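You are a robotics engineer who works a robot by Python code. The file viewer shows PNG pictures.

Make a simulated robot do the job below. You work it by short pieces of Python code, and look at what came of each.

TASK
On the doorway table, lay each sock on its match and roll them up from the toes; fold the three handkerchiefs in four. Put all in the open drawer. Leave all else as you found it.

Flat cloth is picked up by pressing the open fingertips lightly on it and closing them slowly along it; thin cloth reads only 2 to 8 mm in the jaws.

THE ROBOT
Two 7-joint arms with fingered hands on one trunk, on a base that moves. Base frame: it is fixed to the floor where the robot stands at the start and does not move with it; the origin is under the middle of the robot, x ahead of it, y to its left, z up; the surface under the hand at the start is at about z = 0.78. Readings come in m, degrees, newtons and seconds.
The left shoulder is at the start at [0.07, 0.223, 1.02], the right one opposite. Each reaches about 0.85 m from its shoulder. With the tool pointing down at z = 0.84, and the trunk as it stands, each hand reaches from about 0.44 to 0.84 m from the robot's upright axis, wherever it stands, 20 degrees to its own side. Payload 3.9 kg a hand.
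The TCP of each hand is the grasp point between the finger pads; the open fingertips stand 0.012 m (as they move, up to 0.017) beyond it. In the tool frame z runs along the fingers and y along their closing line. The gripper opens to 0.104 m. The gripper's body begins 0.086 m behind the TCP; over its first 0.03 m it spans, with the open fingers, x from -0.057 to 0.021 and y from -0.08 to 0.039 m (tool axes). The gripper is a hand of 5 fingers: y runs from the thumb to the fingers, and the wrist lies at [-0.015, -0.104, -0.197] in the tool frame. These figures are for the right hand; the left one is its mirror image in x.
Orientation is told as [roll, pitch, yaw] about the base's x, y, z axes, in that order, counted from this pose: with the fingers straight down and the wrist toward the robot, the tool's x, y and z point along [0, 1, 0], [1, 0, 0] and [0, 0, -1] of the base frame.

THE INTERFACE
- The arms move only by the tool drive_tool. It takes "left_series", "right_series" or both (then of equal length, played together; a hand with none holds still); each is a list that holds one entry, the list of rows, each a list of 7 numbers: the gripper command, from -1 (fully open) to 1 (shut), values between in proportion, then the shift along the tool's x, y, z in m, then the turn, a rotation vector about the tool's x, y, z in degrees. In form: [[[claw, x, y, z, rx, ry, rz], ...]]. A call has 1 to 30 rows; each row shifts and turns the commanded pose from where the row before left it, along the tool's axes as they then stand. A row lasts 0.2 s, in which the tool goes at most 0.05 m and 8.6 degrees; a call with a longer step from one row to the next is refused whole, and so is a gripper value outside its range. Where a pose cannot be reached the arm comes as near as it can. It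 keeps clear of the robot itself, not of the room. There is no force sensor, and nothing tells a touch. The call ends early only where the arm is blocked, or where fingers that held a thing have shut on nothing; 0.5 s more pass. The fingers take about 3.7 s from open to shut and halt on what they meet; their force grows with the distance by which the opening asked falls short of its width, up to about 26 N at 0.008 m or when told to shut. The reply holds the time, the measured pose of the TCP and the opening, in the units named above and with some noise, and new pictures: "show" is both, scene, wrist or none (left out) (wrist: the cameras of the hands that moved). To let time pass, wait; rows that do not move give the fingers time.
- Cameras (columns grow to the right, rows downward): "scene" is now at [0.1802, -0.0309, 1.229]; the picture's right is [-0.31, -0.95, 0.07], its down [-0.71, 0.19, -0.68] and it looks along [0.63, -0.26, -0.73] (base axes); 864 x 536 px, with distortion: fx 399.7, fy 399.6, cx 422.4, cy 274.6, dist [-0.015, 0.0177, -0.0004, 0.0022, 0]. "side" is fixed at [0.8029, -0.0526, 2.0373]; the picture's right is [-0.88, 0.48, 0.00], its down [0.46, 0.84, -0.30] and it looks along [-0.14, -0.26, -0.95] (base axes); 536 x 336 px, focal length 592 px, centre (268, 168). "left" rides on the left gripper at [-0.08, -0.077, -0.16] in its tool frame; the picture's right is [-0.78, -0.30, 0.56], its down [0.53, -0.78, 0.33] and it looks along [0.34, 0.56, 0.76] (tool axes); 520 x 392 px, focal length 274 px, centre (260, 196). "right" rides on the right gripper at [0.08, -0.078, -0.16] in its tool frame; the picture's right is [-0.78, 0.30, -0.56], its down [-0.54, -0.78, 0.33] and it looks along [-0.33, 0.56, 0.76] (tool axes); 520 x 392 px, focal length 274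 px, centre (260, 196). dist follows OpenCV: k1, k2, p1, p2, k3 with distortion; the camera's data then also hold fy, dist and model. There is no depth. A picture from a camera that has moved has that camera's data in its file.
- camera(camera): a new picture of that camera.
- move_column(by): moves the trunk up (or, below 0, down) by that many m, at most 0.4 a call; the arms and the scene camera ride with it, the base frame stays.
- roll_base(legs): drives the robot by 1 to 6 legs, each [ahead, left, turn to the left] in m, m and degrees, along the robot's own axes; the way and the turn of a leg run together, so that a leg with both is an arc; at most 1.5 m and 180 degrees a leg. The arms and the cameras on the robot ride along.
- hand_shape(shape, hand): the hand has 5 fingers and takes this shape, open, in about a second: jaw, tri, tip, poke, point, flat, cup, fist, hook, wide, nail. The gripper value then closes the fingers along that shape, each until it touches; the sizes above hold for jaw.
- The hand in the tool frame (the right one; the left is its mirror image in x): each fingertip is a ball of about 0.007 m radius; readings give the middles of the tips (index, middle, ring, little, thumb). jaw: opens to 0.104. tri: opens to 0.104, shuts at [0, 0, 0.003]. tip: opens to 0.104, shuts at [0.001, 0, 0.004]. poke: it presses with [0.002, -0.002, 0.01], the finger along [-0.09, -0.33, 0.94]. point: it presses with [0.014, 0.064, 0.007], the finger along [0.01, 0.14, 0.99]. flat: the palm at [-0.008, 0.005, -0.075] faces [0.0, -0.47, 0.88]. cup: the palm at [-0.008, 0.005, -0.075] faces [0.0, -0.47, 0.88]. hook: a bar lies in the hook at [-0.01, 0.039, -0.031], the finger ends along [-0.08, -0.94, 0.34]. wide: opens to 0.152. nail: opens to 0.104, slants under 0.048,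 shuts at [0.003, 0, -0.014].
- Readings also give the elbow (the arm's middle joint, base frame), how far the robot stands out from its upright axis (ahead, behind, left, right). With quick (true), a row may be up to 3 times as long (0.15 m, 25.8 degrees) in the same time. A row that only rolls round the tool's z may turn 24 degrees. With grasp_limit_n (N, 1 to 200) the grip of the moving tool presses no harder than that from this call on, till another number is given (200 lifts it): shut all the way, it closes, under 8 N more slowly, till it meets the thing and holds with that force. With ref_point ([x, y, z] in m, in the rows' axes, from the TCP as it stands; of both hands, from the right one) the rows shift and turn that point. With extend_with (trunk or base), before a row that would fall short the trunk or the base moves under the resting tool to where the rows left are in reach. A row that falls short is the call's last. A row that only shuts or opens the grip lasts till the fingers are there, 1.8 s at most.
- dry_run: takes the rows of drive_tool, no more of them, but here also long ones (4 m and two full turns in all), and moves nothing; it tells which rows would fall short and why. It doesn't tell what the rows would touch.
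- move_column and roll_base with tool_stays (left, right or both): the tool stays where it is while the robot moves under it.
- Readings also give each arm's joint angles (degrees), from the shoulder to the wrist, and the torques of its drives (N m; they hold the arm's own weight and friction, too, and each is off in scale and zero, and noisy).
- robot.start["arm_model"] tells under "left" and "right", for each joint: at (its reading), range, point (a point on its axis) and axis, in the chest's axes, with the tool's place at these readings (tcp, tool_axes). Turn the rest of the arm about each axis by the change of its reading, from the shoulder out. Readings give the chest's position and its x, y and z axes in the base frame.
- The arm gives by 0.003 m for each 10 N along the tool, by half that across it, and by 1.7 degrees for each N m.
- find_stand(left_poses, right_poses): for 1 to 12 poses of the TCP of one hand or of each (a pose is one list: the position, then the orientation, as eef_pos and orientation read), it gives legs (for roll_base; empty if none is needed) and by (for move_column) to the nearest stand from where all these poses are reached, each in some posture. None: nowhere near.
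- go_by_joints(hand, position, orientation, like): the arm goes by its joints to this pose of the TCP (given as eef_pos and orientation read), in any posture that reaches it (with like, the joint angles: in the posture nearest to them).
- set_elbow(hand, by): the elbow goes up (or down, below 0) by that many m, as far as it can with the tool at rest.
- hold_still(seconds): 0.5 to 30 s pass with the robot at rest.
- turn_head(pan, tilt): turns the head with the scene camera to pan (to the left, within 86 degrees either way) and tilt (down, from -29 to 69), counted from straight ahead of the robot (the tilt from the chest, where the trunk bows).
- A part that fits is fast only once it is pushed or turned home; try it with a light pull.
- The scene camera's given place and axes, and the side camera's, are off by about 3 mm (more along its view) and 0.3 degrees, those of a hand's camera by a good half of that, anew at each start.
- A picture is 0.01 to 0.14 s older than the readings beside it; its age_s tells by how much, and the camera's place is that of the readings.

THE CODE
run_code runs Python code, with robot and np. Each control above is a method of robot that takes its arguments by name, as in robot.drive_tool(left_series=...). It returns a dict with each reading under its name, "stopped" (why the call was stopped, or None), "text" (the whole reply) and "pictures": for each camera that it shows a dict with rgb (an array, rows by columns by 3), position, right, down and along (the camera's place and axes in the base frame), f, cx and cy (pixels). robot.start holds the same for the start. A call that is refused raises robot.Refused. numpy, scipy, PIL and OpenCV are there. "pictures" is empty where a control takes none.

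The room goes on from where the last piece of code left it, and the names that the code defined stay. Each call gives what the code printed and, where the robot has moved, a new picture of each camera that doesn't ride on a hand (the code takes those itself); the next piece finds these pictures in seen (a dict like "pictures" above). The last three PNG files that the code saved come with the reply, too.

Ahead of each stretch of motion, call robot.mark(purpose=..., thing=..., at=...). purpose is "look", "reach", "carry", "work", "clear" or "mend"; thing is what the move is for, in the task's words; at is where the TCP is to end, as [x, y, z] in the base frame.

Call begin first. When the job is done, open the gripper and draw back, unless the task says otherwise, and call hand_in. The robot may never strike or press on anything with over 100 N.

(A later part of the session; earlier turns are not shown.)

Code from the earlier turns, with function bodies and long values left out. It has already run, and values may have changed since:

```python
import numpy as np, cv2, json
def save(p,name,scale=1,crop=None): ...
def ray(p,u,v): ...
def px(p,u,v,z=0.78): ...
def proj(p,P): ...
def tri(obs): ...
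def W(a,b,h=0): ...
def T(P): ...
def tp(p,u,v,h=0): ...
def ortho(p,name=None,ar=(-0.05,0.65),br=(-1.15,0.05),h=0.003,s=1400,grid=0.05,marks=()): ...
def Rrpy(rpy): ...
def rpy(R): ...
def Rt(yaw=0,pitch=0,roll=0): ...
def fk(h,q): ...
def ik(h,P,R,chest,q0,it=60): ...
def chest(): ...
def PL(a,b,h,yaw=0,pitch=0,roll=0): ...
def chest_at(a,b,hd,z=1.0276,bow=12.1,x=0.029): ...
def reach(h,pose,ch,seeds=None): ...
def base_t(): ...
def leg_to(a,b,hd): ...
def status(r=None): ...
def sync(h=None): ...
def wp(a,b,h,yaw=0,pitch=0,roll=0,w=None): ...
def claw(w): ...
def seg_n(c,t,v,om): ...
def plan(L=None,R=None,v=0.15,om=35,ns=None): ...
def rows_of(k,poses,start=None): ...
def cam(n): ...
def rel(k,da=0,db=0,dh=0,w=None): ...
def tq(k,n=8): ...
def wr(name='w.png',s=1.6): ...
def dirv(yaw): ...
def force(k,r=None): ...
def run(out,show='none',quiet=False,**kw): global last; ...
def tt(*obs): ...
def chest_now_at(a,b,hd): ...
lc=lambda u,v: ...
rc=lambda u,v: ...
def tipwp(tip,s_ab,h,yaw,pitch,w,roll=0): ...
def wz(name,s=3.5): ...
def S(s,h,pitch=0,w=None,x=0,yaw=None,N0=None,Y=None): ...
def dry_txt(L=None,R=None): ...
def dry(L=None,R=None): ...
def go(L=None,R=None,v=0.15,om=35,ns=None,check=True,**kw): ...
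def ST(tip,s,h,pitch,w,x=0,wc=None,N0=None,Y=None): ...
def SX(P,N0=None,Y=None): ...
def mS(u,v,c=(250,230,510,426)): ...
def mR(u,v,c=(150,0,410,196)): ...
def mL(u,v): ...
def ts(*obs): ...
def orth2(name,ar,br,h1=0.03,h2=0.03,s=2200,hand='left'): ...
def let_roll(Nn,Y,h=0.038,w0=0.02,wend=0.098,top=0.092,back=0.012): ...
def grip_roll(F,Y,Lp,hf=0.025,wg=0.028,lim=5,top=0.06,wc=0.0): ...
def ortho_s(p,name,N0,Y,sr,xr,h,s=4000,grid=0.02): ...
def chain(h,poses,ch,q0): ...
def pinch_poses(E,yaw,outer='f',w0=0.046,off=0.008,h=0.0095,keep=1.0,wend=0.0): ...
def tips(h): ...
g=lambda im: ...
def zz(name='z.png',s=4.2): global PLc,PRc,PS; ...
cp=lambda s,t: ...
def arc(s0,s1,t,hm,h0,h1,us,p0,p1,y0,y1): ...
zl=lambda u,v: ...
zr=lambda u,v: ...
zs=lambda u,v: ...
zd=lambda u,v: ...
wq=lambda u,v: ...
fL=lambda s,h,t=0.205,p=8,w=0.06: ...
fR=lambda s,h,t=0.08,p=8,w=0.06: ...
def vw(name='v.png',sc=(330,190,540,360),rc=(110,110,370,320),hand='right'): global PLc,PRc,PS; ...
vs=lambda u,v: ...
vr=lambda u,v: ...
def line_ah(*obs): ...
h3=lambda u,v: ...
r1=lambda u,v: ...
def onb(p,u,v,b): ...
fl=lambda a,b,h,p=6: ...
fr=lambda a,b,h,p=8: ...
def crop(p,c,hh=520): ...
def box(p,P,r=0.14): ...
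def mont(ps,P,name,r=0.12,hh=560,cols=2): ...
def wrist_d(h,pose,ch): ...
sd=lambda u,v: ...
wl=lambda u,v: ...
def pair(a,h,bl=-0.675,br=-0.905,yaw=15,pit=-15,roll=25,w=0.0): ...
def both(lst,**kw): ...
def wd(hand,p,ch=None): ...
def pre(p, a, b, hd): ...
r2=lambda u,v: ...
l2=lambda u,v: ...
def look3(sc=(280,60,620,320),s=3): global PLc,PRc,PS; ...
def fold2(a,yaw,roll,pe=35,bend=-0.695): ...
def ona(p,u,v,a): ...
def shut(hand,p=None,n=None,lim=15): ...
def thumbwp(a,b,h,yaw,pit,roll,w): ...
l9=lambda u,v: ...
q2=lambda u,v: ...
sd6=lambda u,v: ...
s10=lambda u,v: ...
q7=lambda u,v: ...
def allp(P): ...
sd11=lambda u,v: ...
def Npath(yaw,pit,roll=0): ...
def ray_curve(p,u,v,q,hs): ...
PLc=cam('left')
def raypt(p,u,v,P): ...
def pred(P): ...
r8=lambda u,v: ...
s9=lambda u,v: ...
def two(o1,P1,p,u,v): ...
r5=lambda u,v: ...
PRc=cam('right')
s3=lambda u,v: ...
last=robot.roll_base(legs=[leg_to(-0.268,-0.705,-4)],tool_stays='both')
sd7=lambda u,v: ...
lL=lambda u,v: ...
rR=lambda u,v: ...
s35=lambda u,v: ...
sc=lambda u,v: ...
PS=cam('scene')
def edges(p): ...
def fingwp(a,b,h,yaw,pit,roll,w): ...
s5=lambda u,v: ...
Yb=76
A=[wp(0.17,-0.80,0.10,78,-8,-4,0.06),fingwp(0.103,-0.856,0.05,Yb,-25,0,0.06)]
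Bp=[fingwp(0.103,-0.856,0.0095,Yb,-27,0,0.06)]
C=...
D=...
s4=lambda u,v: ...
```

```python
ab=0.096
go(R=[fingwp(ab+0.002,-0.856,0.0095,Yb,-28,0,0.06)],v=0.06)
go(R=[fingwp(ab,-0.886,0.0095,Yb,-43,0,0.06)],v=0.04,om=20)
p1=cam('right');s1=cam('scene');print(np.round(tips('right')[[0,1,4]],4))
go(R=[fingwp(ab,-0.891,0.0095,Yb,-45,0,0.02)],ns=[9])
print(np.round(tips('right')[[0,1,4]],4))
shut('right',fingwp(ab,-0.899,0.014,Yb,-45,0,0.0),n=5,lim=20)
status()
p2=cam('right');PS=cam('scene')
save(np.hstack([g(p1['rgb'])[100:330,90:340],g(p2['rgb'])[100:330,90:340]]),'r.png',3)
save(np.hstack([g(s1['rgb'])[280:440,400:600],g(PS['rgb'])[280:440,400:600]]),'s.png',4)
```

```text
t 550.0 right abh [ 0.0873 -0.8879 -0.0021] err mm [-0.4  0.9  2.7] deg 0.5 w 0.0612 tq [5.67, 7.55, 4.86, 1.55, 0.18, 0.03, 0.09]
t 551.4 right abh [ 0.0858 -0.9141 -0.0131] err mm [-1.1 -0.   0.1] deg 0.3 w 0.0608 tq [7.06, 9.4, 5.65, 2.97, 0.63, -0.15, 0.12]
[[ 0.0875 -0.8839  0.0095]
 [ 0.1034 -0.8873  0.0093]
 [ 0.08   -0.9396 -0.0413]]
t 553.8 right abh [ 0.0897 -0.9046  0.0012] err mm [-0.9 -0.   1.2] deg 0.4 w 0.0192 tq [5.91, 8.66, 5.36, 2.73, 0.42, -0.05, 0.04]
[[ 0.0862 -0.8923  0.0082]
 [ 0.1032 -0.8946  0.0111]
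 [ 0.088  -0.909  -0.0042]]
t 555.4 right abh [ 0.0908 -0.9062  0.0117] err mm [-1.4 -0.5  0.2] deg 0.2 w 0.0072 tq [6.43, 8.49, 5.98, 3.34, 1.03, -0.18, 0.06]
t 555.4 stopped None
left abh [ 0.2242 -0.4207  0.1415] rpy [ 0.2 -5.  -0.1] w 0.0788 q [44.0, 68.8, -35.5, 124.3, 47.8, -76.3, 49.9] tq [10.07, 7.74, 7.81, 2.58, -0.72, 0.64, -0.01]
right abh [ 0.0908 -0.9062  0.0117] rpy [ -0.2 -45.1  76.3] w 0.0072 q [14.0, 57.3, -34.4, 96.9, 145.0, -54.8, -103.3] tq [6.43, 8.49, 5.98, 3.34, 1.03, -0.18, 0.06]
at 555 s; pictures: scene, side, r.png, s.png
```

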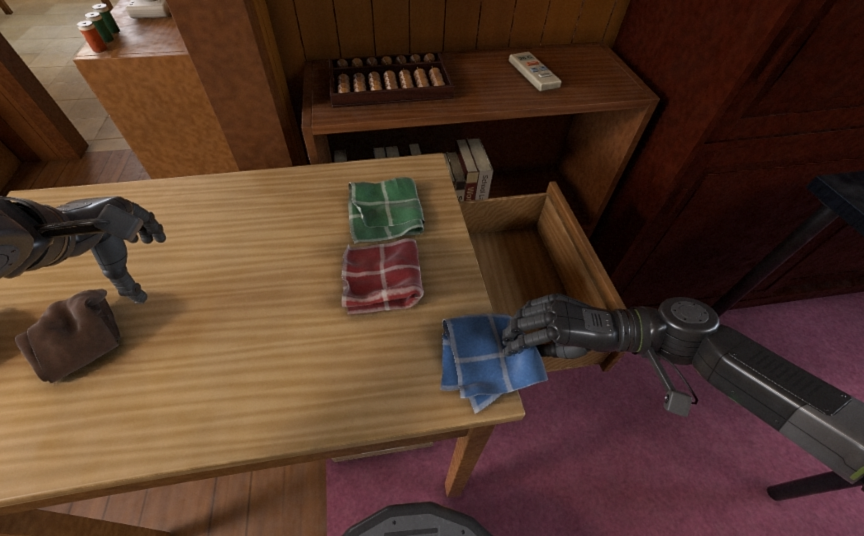

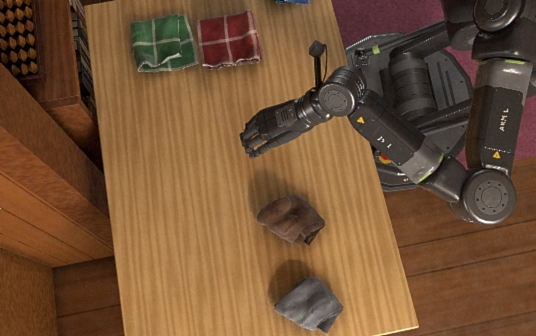

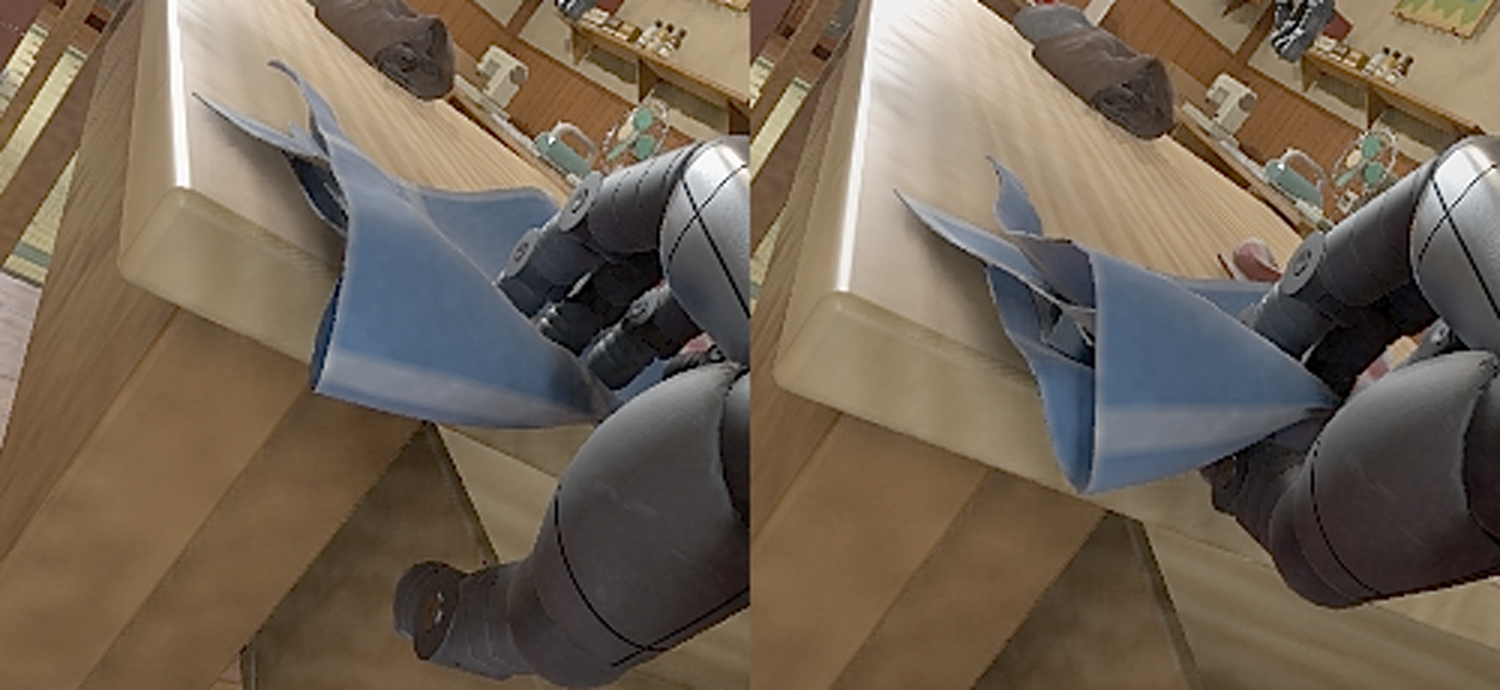

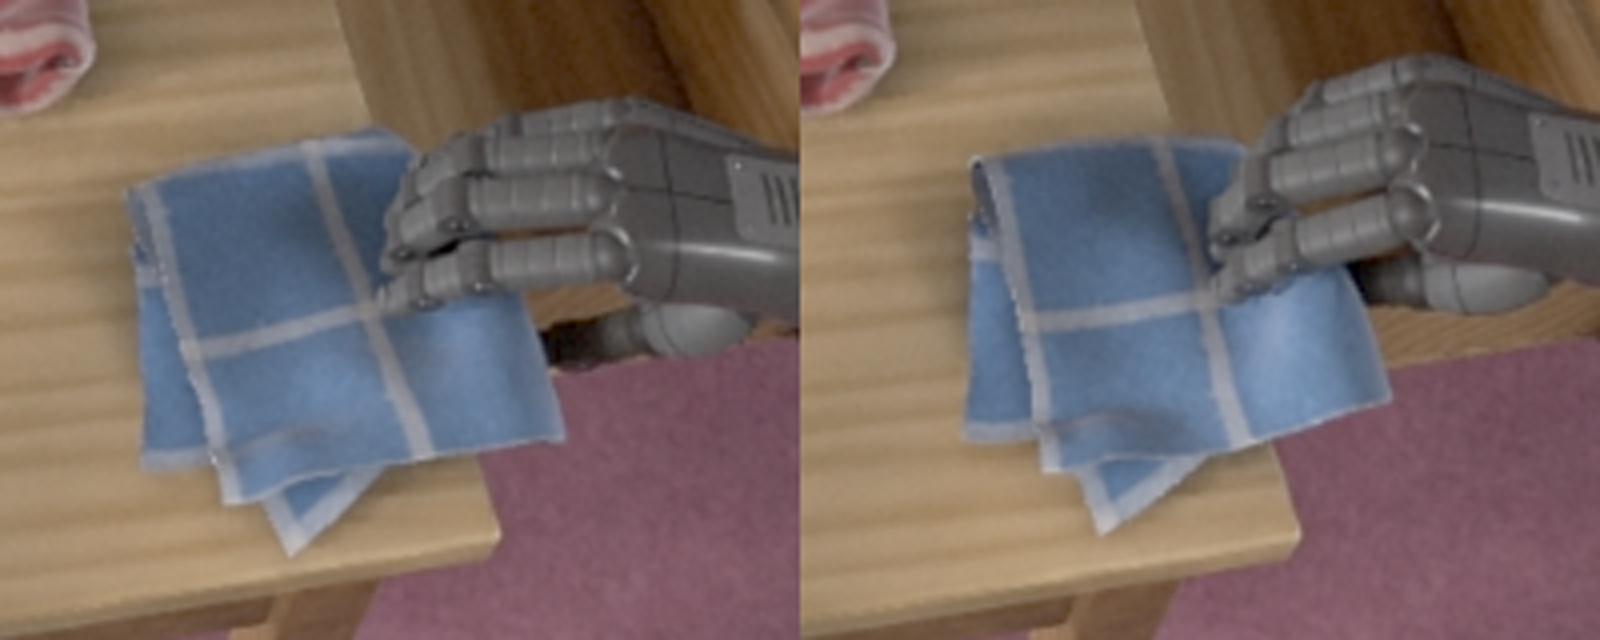

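```python
robot.mark(purpose="carry",thing="blue handkerchief, folded, into the drawer",at=list(W(0.36,-1.01,-0.128)))
R=[wp(0.10,-0.925,0.075,73,-42,0,0.0),wp(0.16,-0.975,0.115,50,-33,0,0.0),wp(0.30,-1.005,0.085,20,-27,0,0.0),wp(0.385,-1.008,0.015,8,-25,0,0.0)]
print(dry_txt(None,R)[:100])
go(R=R,v=0.14,om=35)
look3(sc=(430,150,650,340),s=5)
save(g(PS['rgb']),'s.png',5,(430,150,650,340));save(g(PRc['rgb']),'r.png',2);status()
```

```text
every row is in reach
right fingertips at the last pose, as now bent (base frame): [[0.583, -1.023, 
t 560.1 right abh [ 0.3842 -1.0084  0.0142] err mm [-0.8 -0.4 -0.8] deg 0.3 w 0.004 tq [14.4, 4.95, 6.57, 3.55, -0.09, 1.01, 0.08]
t 560.1 stopped None
left abh [ 0.225  -0.4204  0.1409] rpy [ 0.2 -4.9 -0.1] w 0.0788 q [43.9, 68.8, -35.5, 124.2, 47.7, -76.3, 49.9] tq [10.33, 7.32, 7.85, 2.65, -0.74, 0.64, -0.01]
right abh [ 0.3842 -1.0084  0.0142] rpy [  0.3 -25.    8. ] w 0.004 q [46.0, 39.3, -46.4, 78.2, 31.9, -30.1, 25.4] tq [14.4, 4.95, 6.57, 3.55, -0.09, 1.01, 0.08]
at 560 s; pictures: scene, side, l.png, s.png, r.png
```

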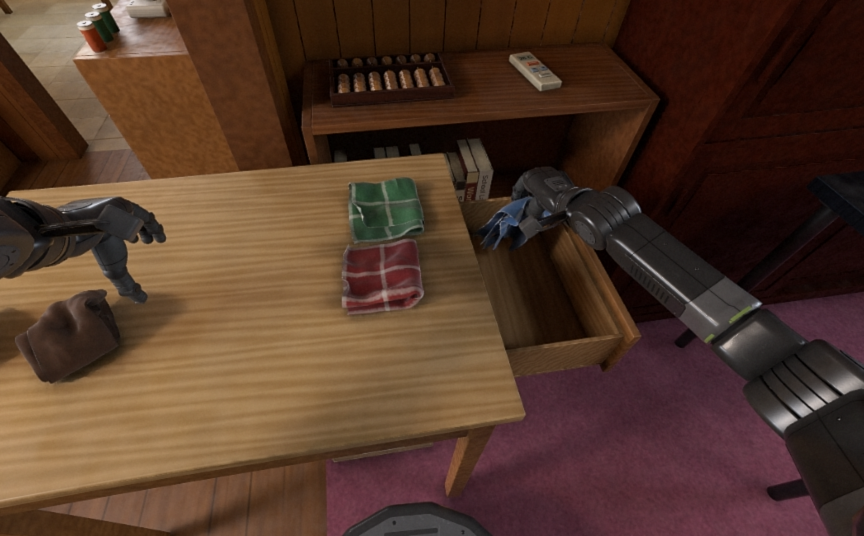

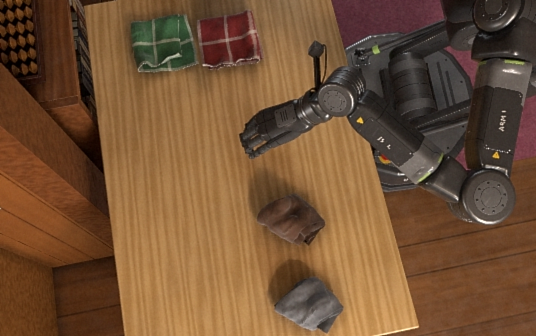

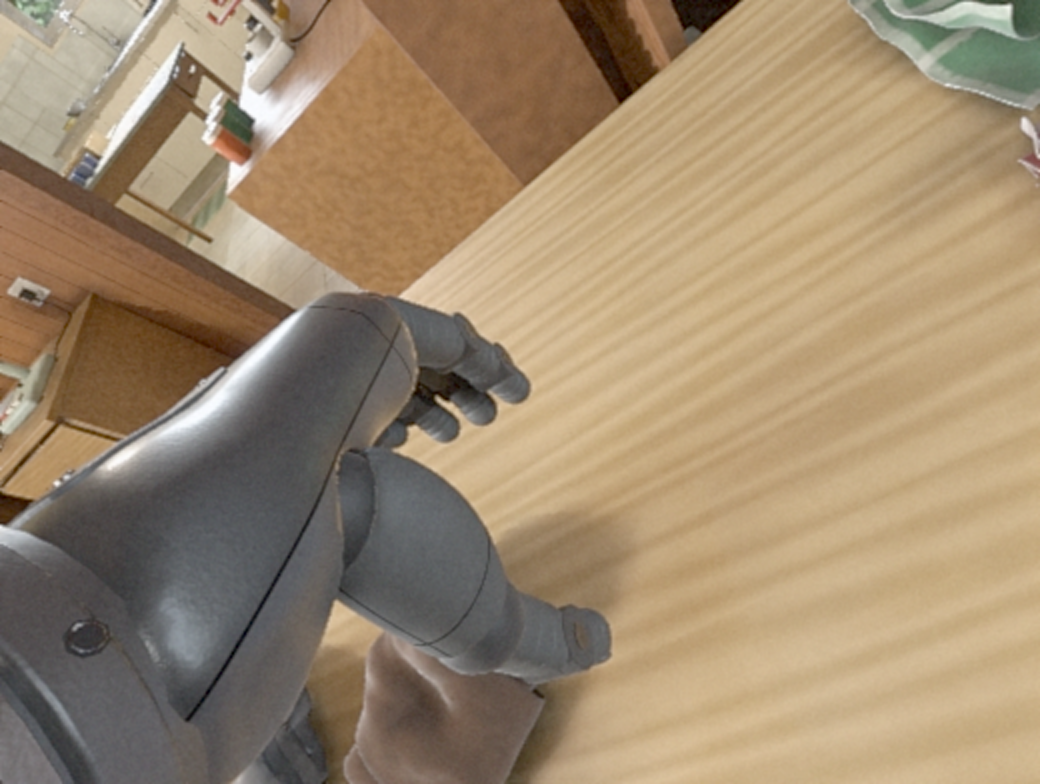

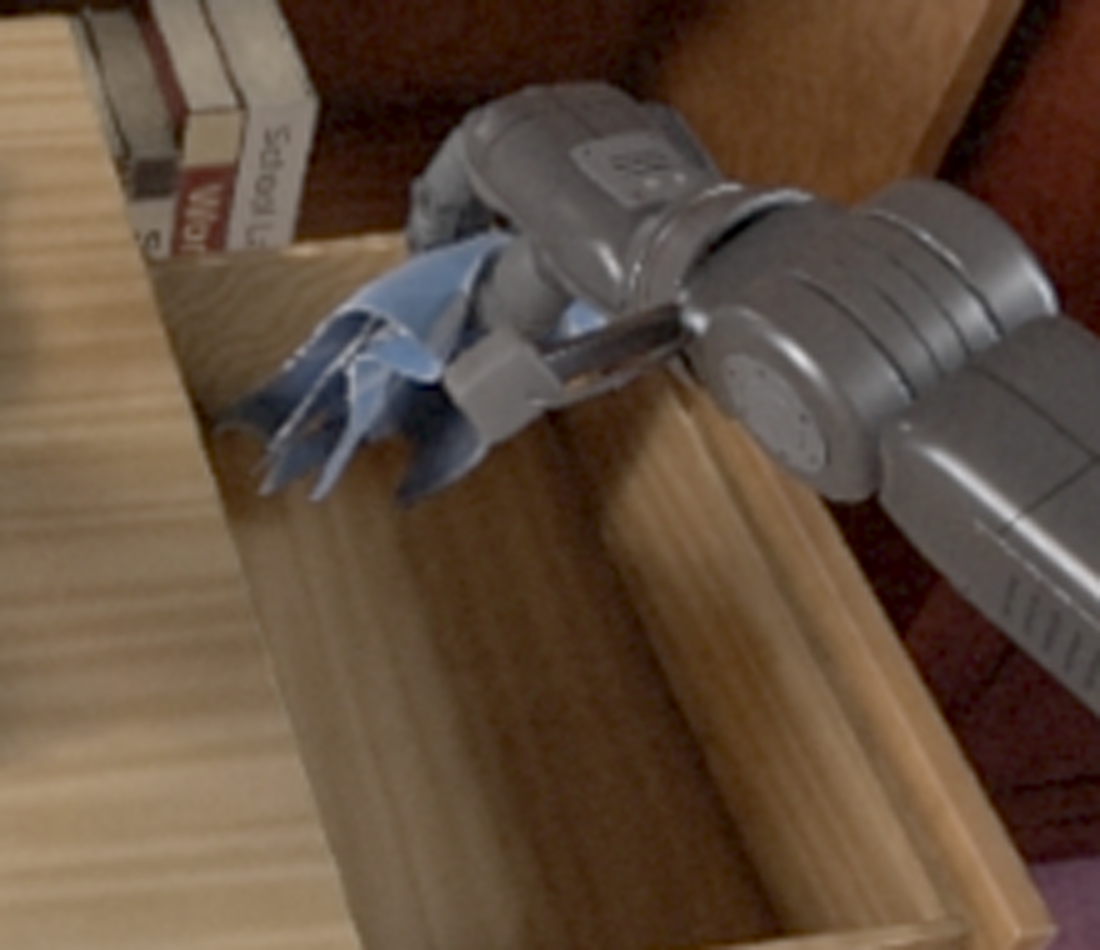

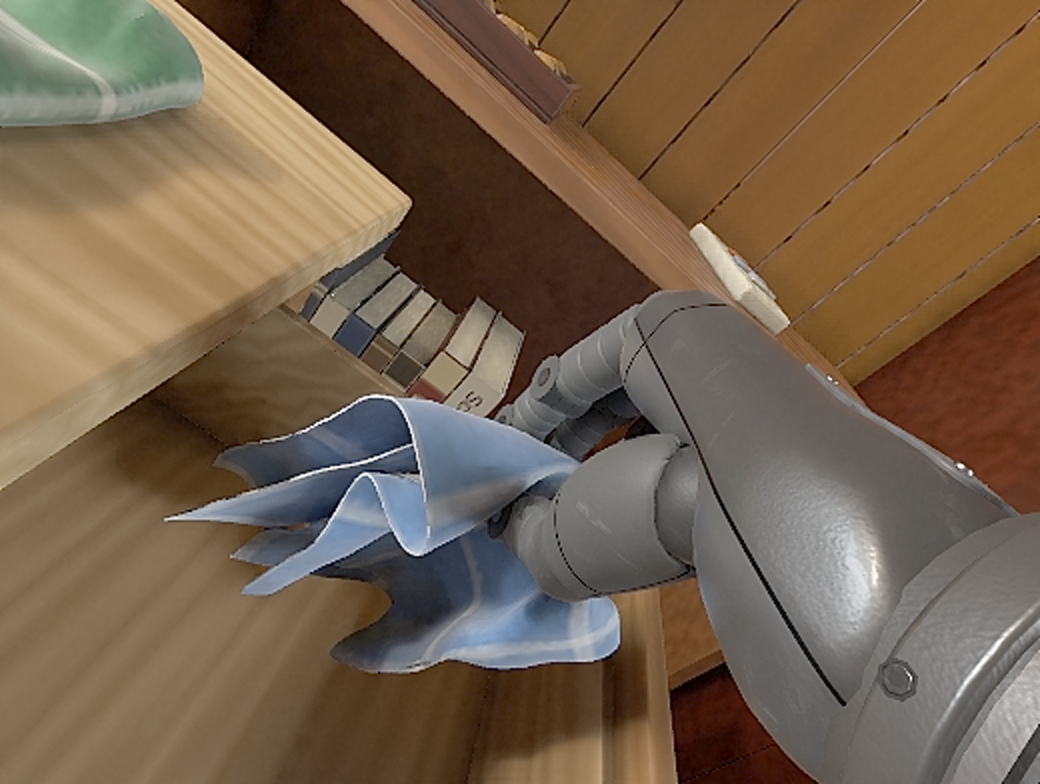

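```python
s5=lambda u,v:(PS,430+u/5,150+v/5)
print('c1');tt(s5(215,428),r2(215,462))
print('c2');tt(s5(250,470),r2(165,519));tt(s5(262,493),r2(165,519))
print('c3');tt(s5(262,493),r2(232,556));tt(s5(250,470),r2(232,556))
print('c4');tt(s5(315,500),r2(243,593))
print('loop end');tt(s5(400,503),r2(330,652))
print('crease left');tt(s5(432,380),r2(422,553))
print('crease right');tt(s5(590,315),r2(610,625))
print('mid bottom');tt(s5(395,435),r2(388,600))
# drawer far wall
print('far rim');print(tp(*s5(152,260),-0.058),tp(*s5(400,236),-0.058),tp(*r2(278,305),-0.058),tp(*r2(380,392),-0.058))
print('far floor');print(tp(*r2(152,392),-0.157),tp(*r2(225,447),-0.157),'front floor',tp(*r2(487,680),-0.157),tp(*r2(470,784),-0.157),tp(*s5(555,425),-0.157),tp(*s5(770,915),-0.157))
```

```text
c1
[ 0.3868 -0.9208 -0.0543] [1.2 1.2]
c2
[ 0.3481 -0.9246 -0.0394] [1.9 1.9]
[ 0.3435 -0.9263 -0.0412] [3.3 3.3]
c3
[ 0.3874 -0.9469 -0.0993] [0.5 0.5]
[ 0.3897 -0.9445 -0.0936] [6.1 6.1]
c4
[ 0.3598 -0.9587 -0.0738] [0.2 0.2]
loop end
[ 0.3718 -1.0035 -0.0974] [0.3 0.3]
crease left
[ 0.3485 -0.9902  0.0048] [1.2 1.2]
crease right
[ 0.3571 -1.0536  0.0188] [0.9 0.9]
mid bottom
[ 0.425  -1.0225 -0.1164] [2.1 2.1]
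far rim
[ 0.4968 -0.9186 -0.058 ] [ 0.4952 -1.0338 -0.058 ] [ 0.4944 -0.884  -0.058 ] [ 0.486  -0.9543 -0.058 ]
far floor
[ 0.4863 -0.8511 -0.157 ] [ 0.4822 -0.9029 -0.157 ] front floor [ 0.4437 -1.1162 -0.157 ] [ 0.3855 -1.1189 -0.157 ] [ 0.4571 -1.1191 -0.157 ] [ 0.1833 -1.113  -0.157 ]
at 560 s; pictures: none, as the robot has not moved
```

```python
import inspect
status()
look3()
```

```text
t 560.1 stopped None
left abh [ 0.225  -0.4204  0.1409] rpy [ 0.2 -4.9 -0.1] w 0.0788 q [43.9, 68.8, -35.5, 124.2, 47.7, -76.3, 49.9] tq [10.33, 7.32, 7.85, 2.65, -0.74, 0.64, -0.01]
right abh [ 0.3842 -1.0084  0.0142] rpy [  0.3 -25.    8. ] w 0.004 q [46.0, 39.3, -46.4, 78.2, 31.9, -30.1, 25.4] tq [14.4, 4.95, 6.57, 3.55, -0.09, 1.01, 0.08]
at 560 s; pictures: s.png, l.png, r.png
```

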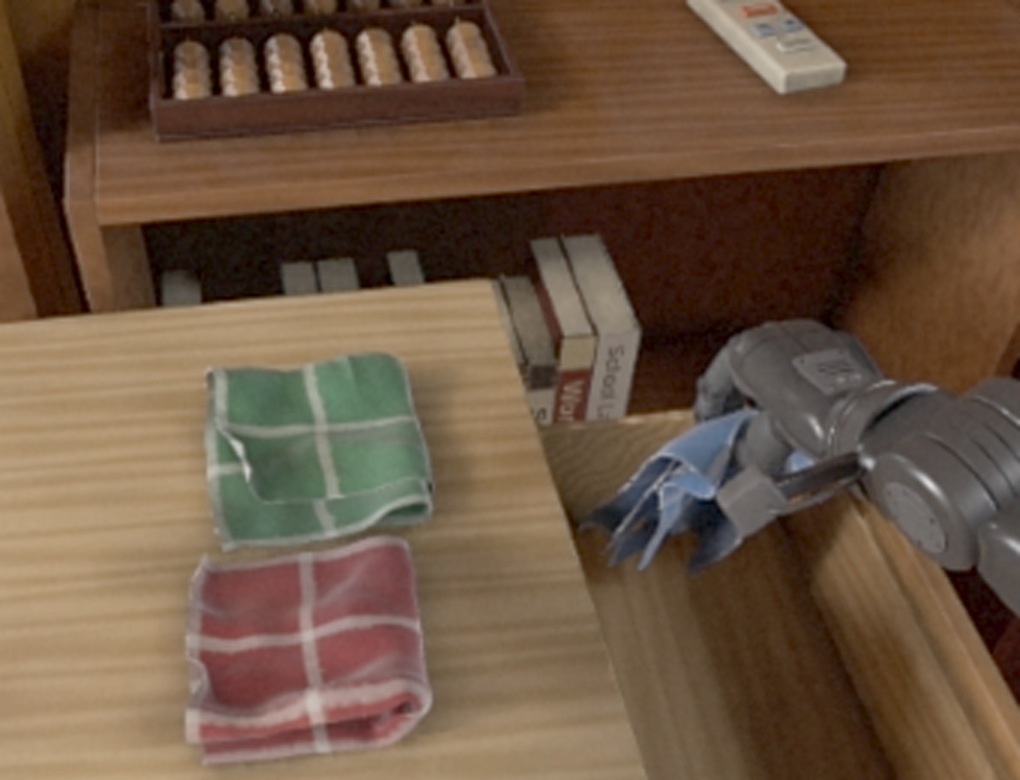

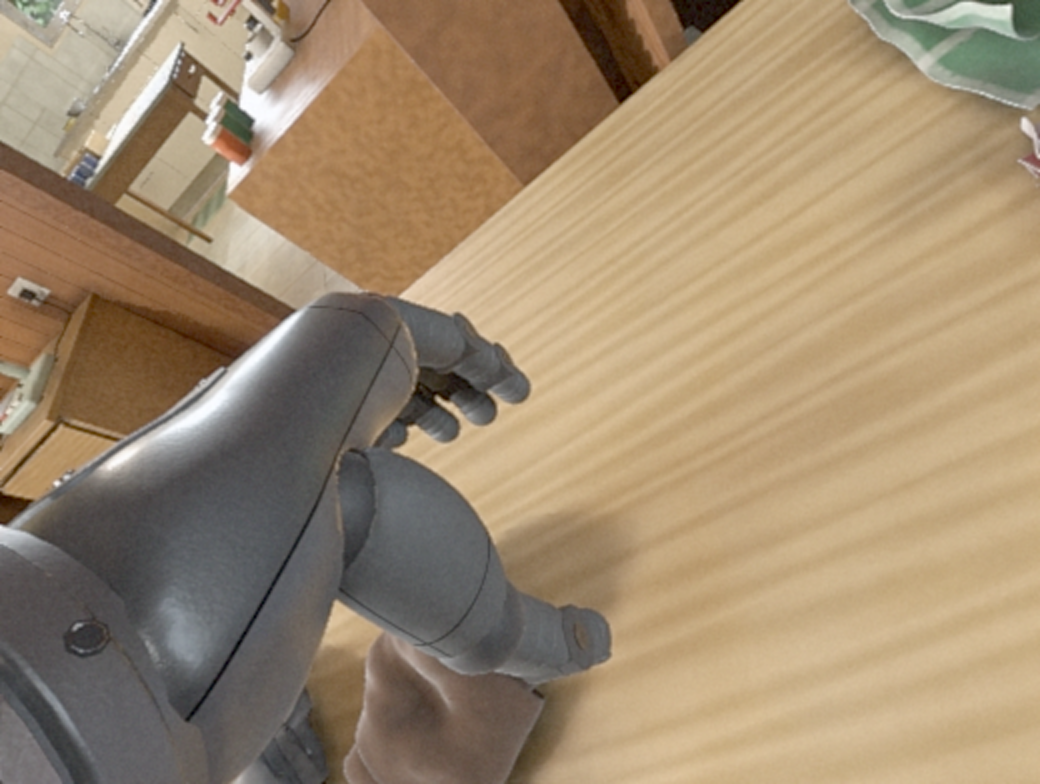

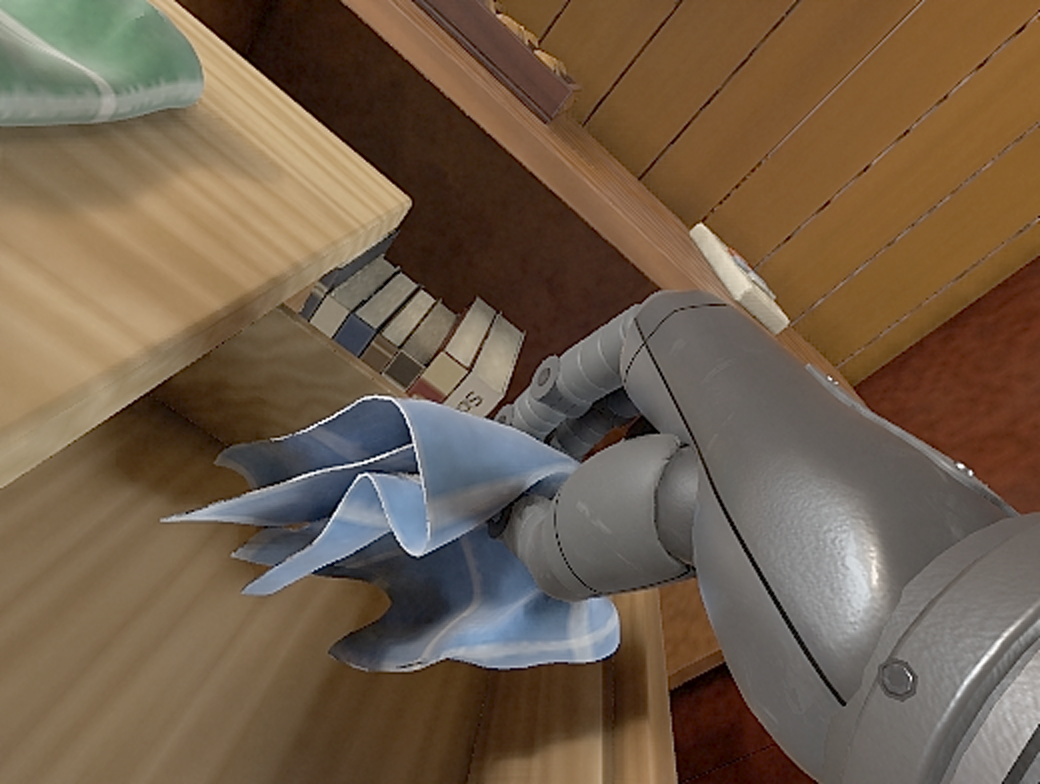

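```python
Rp=[wp(0.30,-1.018,0.005,8,0,0),wp(0.265,-1.02,-0.035,8,18,0),wp(0.305,-1.015,-0.088,8,33,0),wp(0.365,-1.01,-0.128,8,40,0)]
print(dry_txt(None,Rp))
for p in Rp:
    P,R,_=p
    print('cam',np.round(T(P+R@np.array([0.08,-0.078,-0.16])),3),'wrist',np.round(T(P+R@np.array([-0.015,-0.104,-0.197])),3),'little',np.round(T(P+R@np.array([-0.058,0.039,-0.05])),3))
print(base_t(), last['text'][-900:])
```

```text
right hand would fall short: row 4 (row 4: the arm is stretched; short by 0.065 m and 7.0 degrees; the last pose is in reach with the trunk moved by -0.2 m; with extend_with the robot looks for a place from which the rows are in reach)
right fingertips at the last pose, as now bent (base frame): [[0.557, -1.016, 0.642], [0.554, -1.034, 0.642], [0.548, -1.05, 0.65], [0.555, -1.067, 0.658], [0.547, -1.021, 0.653]]
cam [ 0.212 -0.95   0.165] wrist [ 0.199 -1.047  0.202] little [ 0.347 -1.07   0.055]
cam [ 0.229 -0.944  0.141] wrist [ 0.229 -1.04   0.184] little [ 3.25e-01 -1.07e+00  1.00e-03]
cam [ 0.315 -0.933  0.089] wrist [ 0.327 -1.027  0.134] little [ 0.372 -1.064 -0.067]
cam [ 0.397 -0.925  0.045] wrist [ 0.414 -1.018  0.09 ] little [ 0.434 -1.059 -0.115]
[-0.26405577 -0.7055585  -4.3       ] -76.3, 49.9]
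left_joint torques: [10.33, 7.32, 7.85, 2.65, -0.74, 0.64, -0.01]
left_elbow: [0.353, -0.103, 1.041]
right_eef_pos: [0.5704, -1.0273, 0.7942]
right_orientation: [0.3, -25.0, -9.5]
right_width: 0.004
right_shape: jaw
right_fingertips: [[0.0078, 0.0099, 0.0046], [-0.0115, 0.0095, 0.0041], [-0.027, 0.0035, 0.0003], [-0.0432, 0.0045, -0.0119], [0.0013, -0.004, 0.001]]
right_joint angles: [46.0, 39.3, -46.4, 78.2, 31.9, -30.1, 25.4]
right_joint torques: [14.4, 4.95, 6.57, 3.55, -0.09, 1.01, 0.08]
right_elbow: [0.088, -1.014, 0.943]
right joints allow a turn about the tool's z of: [150.0, -10.0]
trunk travel left (down, up): [-0.247, 0.144]
robot x, y, heading: [0.0432, -0.5435, -21.8]
stands out: [0.71, 0.4, 0.6, 0.5]
chest position: [0.0355, -0.541, 1.1322]
chest axes: [[0.9266, -0.3682, -0.0767], [0.3692, 0.9293, -0.0004], [0.0714, -0.0279, 0.9971]]
head pan, tilt: [-5.1, 48.0]
at 560 s; pictures: scene, side
```

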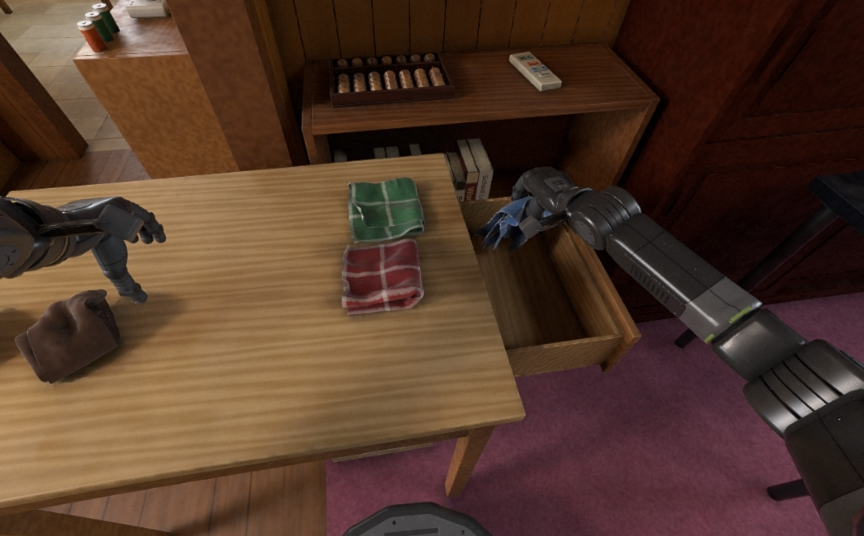

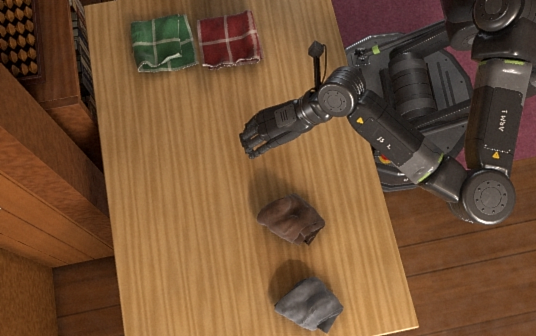

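```python
robot.mark(purpose='carry',thing='blue handkerchief',at=[float(x) for x in W(0.265,-1.005,-0.128)])
print(dry_txt(None,[wp(0.25,-1.008,-0.008,6,25,0),wp(0.23,-1.008,-0.05,6,32,0),wp(0.27,-1.005,-0.128,6,42,0),wp(0.315,-1.005,-0.115,6,35,0)])[:300])
go(R=[wp(0.25,-1.008,-0.008,6,25,0)],v=0.10,om=25)
status();look3(sc=(380,130,680,400),s=3)
```

```text
right hand would fall short: row 3, 4 (row 3: the arm is stretched; short by 0.004 m and 0.0 degrees; the last pose is in reach with the trunk moved by -0.1 m; with extend_with the robot looks for a place from which the rows are in reach)
right fingertips at the last pose, as now bent (base frame): 
t 563.1 right abh [ 0.2494 -1.0086 -0.0076] err mm [-0.6 -0.6  0.4] deg 0.1 w 0.0036 tq [15.11, 3.14, 6.34, 2.29, -0.02, 0.38, 0.06]
t 563.1 stopped None
left abh [ 0.225  -0.4203  0.1409] rpy [ 0.2 -4.9 -0.1] w 0.0788 q [44.0, 68.9, -35.5, 124.3, 47.8, -76.3, 49.9] tq [9.62, 8.11, 7.79, 2.77, -0.71, 0.66, -0.02]
right abh [ 0.2494 -1.0086 -0.0076] rpy [ 0.  25.1  6.1] w 0.0036 q [59.6, 39.1, -56.3, 78.0, 58.1, -82.2, 19.9] tq [15.11, 3.14, 6.34, 2.29, -0.02, 0.38, 0.06]
at 563 s; pictures: scene, side, s.png, l.png, r.png
```

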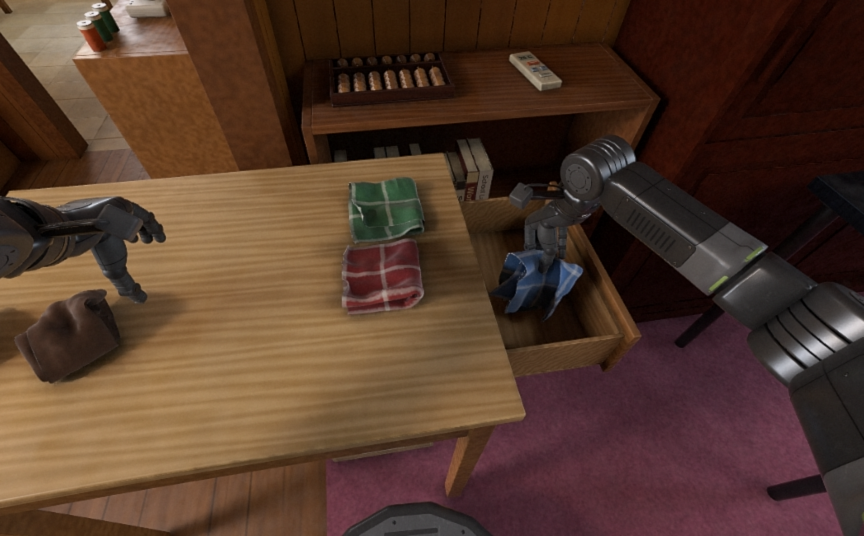

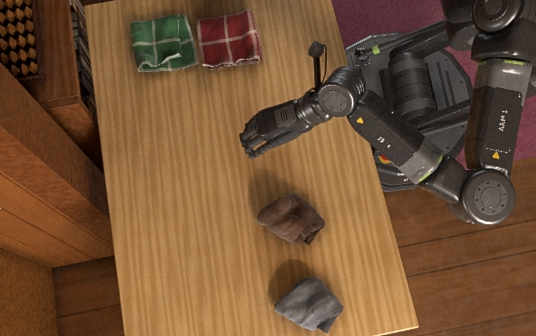

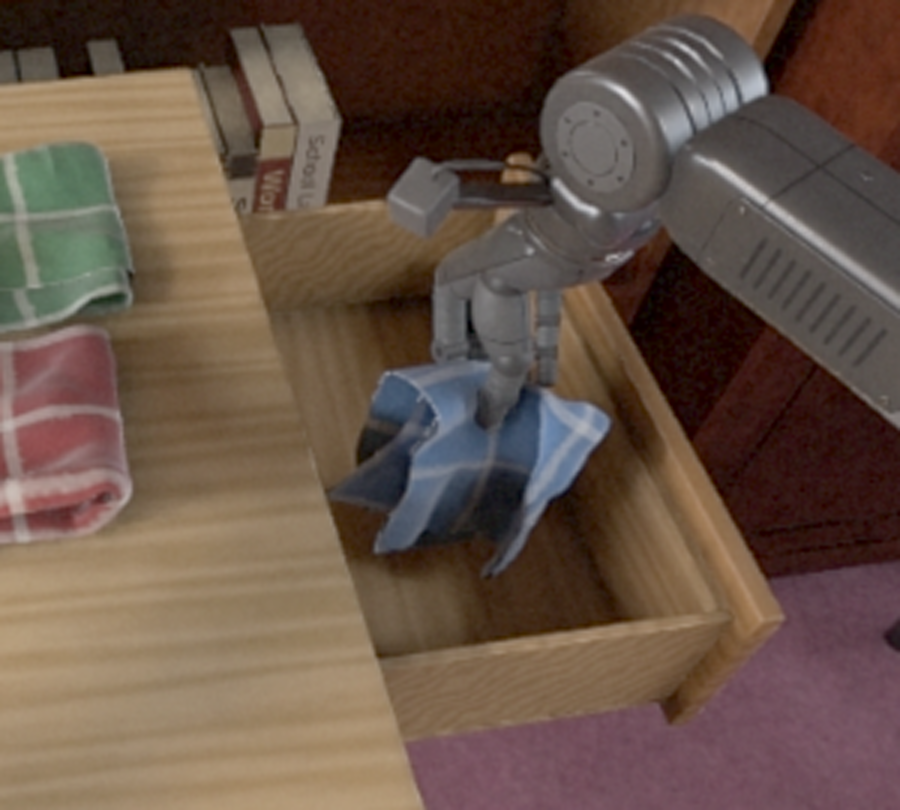

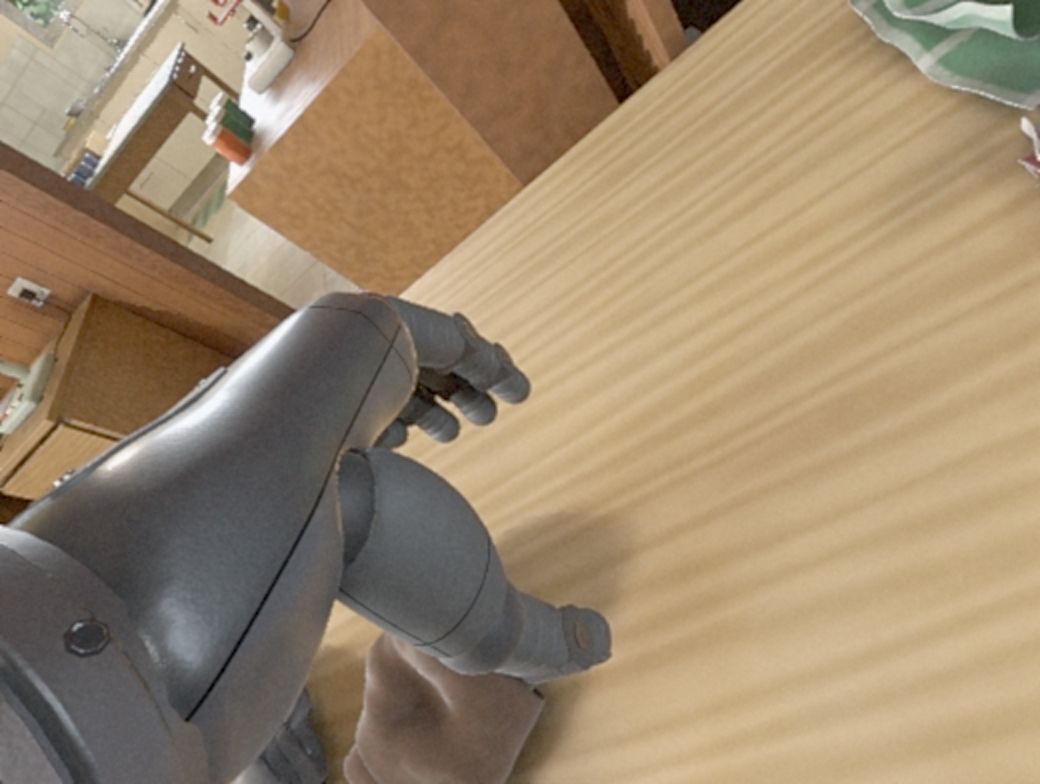

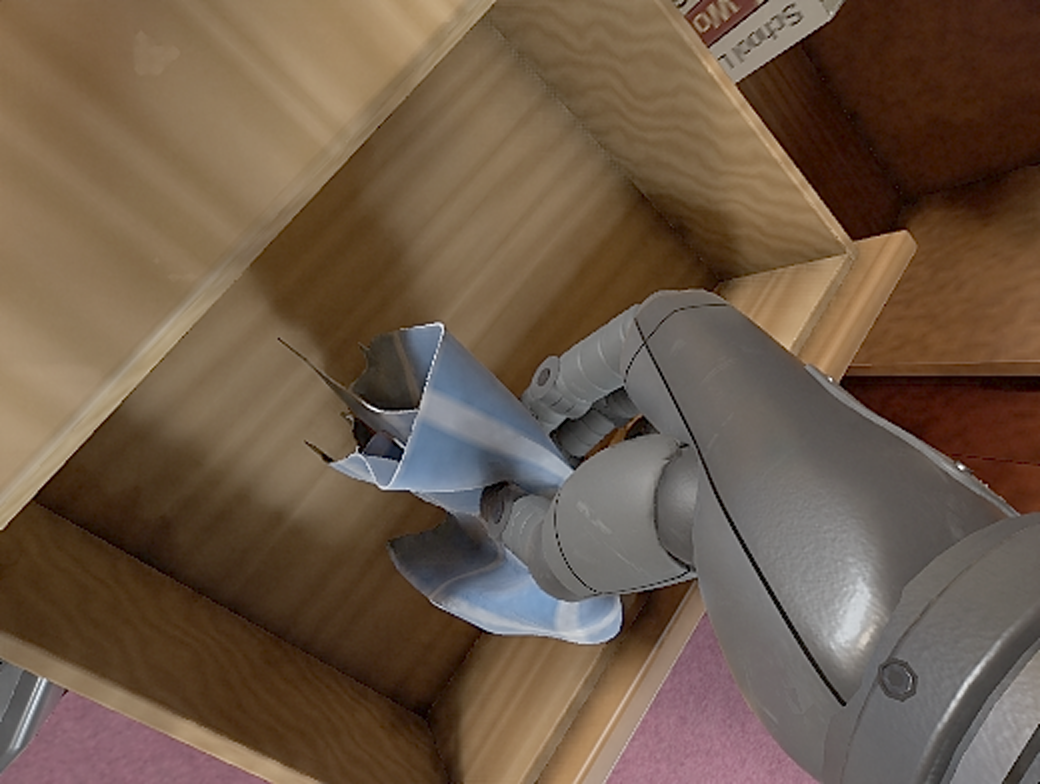

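```python
def sc(u,v,crop,s): return (PS,crop[0]+u/s,crop[1]+v/s)
cr=(380,130,680,400)
for n,s_,r_ in [('A',(330,497),(279,339)),('B',(376,551),(305,441)),('loop',(484,577),(388,545)),('crR',(608,425),(620,625)),('crL',(385,373),(440,324))]:
    print(n,tt(sc(*s_,cr,3),r2(*r_)))
print('floor corners',tp(PRc,430/2,715/2,-0.157),tp(PRc,718/2,283/2,-0.157),tp(PRc,40/2,502/2,-0.157))
```

```text
[ 0.245  -0.9177 -0.067 ] [2.6 2.6]
A [ 0.24499617 -0.91767451 -0.06697063]
[ 0.2183 -0.9496 -0.0987] [1.5 1.5]
B [ 0.21827647 -0.94955556 -0.09867137]
[ 0.1979 -1.0175 -0.1146] [0.5 0.5]
loop [ 0.19793487 -1.01748262 -0.11460045]
[ 0.2359 -1.0846 -0.0156] [1. 1.]
crR [ 0.23592175 -1.0846172  -0.01555595]
[ 0.276  -0.9509  0.0098] [0.3 0.3]
crL [ 0.276028   -0.9509498   0.00976688]
floor corners [ 0.1226 -1.119  -0.157 ] [ 0.4791 -1.1153 -0.157 ] [ 0.12   -0.8787 -0.157 ]
at 563 s; pictures: none, as the robot has not moved
```

```python
P1=wp(0.196,-1.005,-0.026,14,29,0);P2=wp(0.226,-1.005,-0.048,14,32,0);P3=wp(0.26,-1.005,-0.085,13,34,0);P4=wp(0.283,-1.005,-0.128,12,34,0);P5=wp(0.298,-1.003,-0.116,12,27,0,0.085)
t=dry_txt(None,[P1,P2,P3,P4,P5]);print(t[:400])
if 'every row is in reach' in t:
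    go(R=[P1,P2],v=0.07,om=20)
    status();look3(sc=(380,130,680,400),s=3)
```

```text
every row is in reach
right fingertips at the last pose, as now bent (base frame): [[0.496, -0.989, 0.656], [0.494, -1.008, 0.656], [0.489, -1.023, 0.662], [0.495, -1.04, 0.672], [0.485, -0.995, 0.665]]
t 566.4 right abh [ 0.2256 -1.0051 -0.0477] err mm [-0.4 -0.1  0.3] deg 0.2 w 0.0036 tq [13.93, 3.65, 6.2, 3.01, -0.07, 0.2, 0.06]
t 566.4 stopped None
left abh [ 0.2251 -0.4203  0.1409] rpy [ 0.2 -4.9 -0.1] w 0.0788 q [43.9, 68.9, -35.5, 124.3, 47.7, -76.3, 49.9] tq [9.56, 8.2, 7.96, 2.88, -0.69, 0.7, 0.0]
right abh [ 0.2256 -1.0051 -0.0477] rpy [-0.2 32.1 14. ] w 0.0036 q [58.5, 36.7, -60.3, 73.2, 60.4, -82.7, 11.4] tq [13.93, 3.65, 6.2, 3.01, -0.07, 0.2, 0.06]
at 566 s; pictures: scene, side, s.png, l.png, r.png
```

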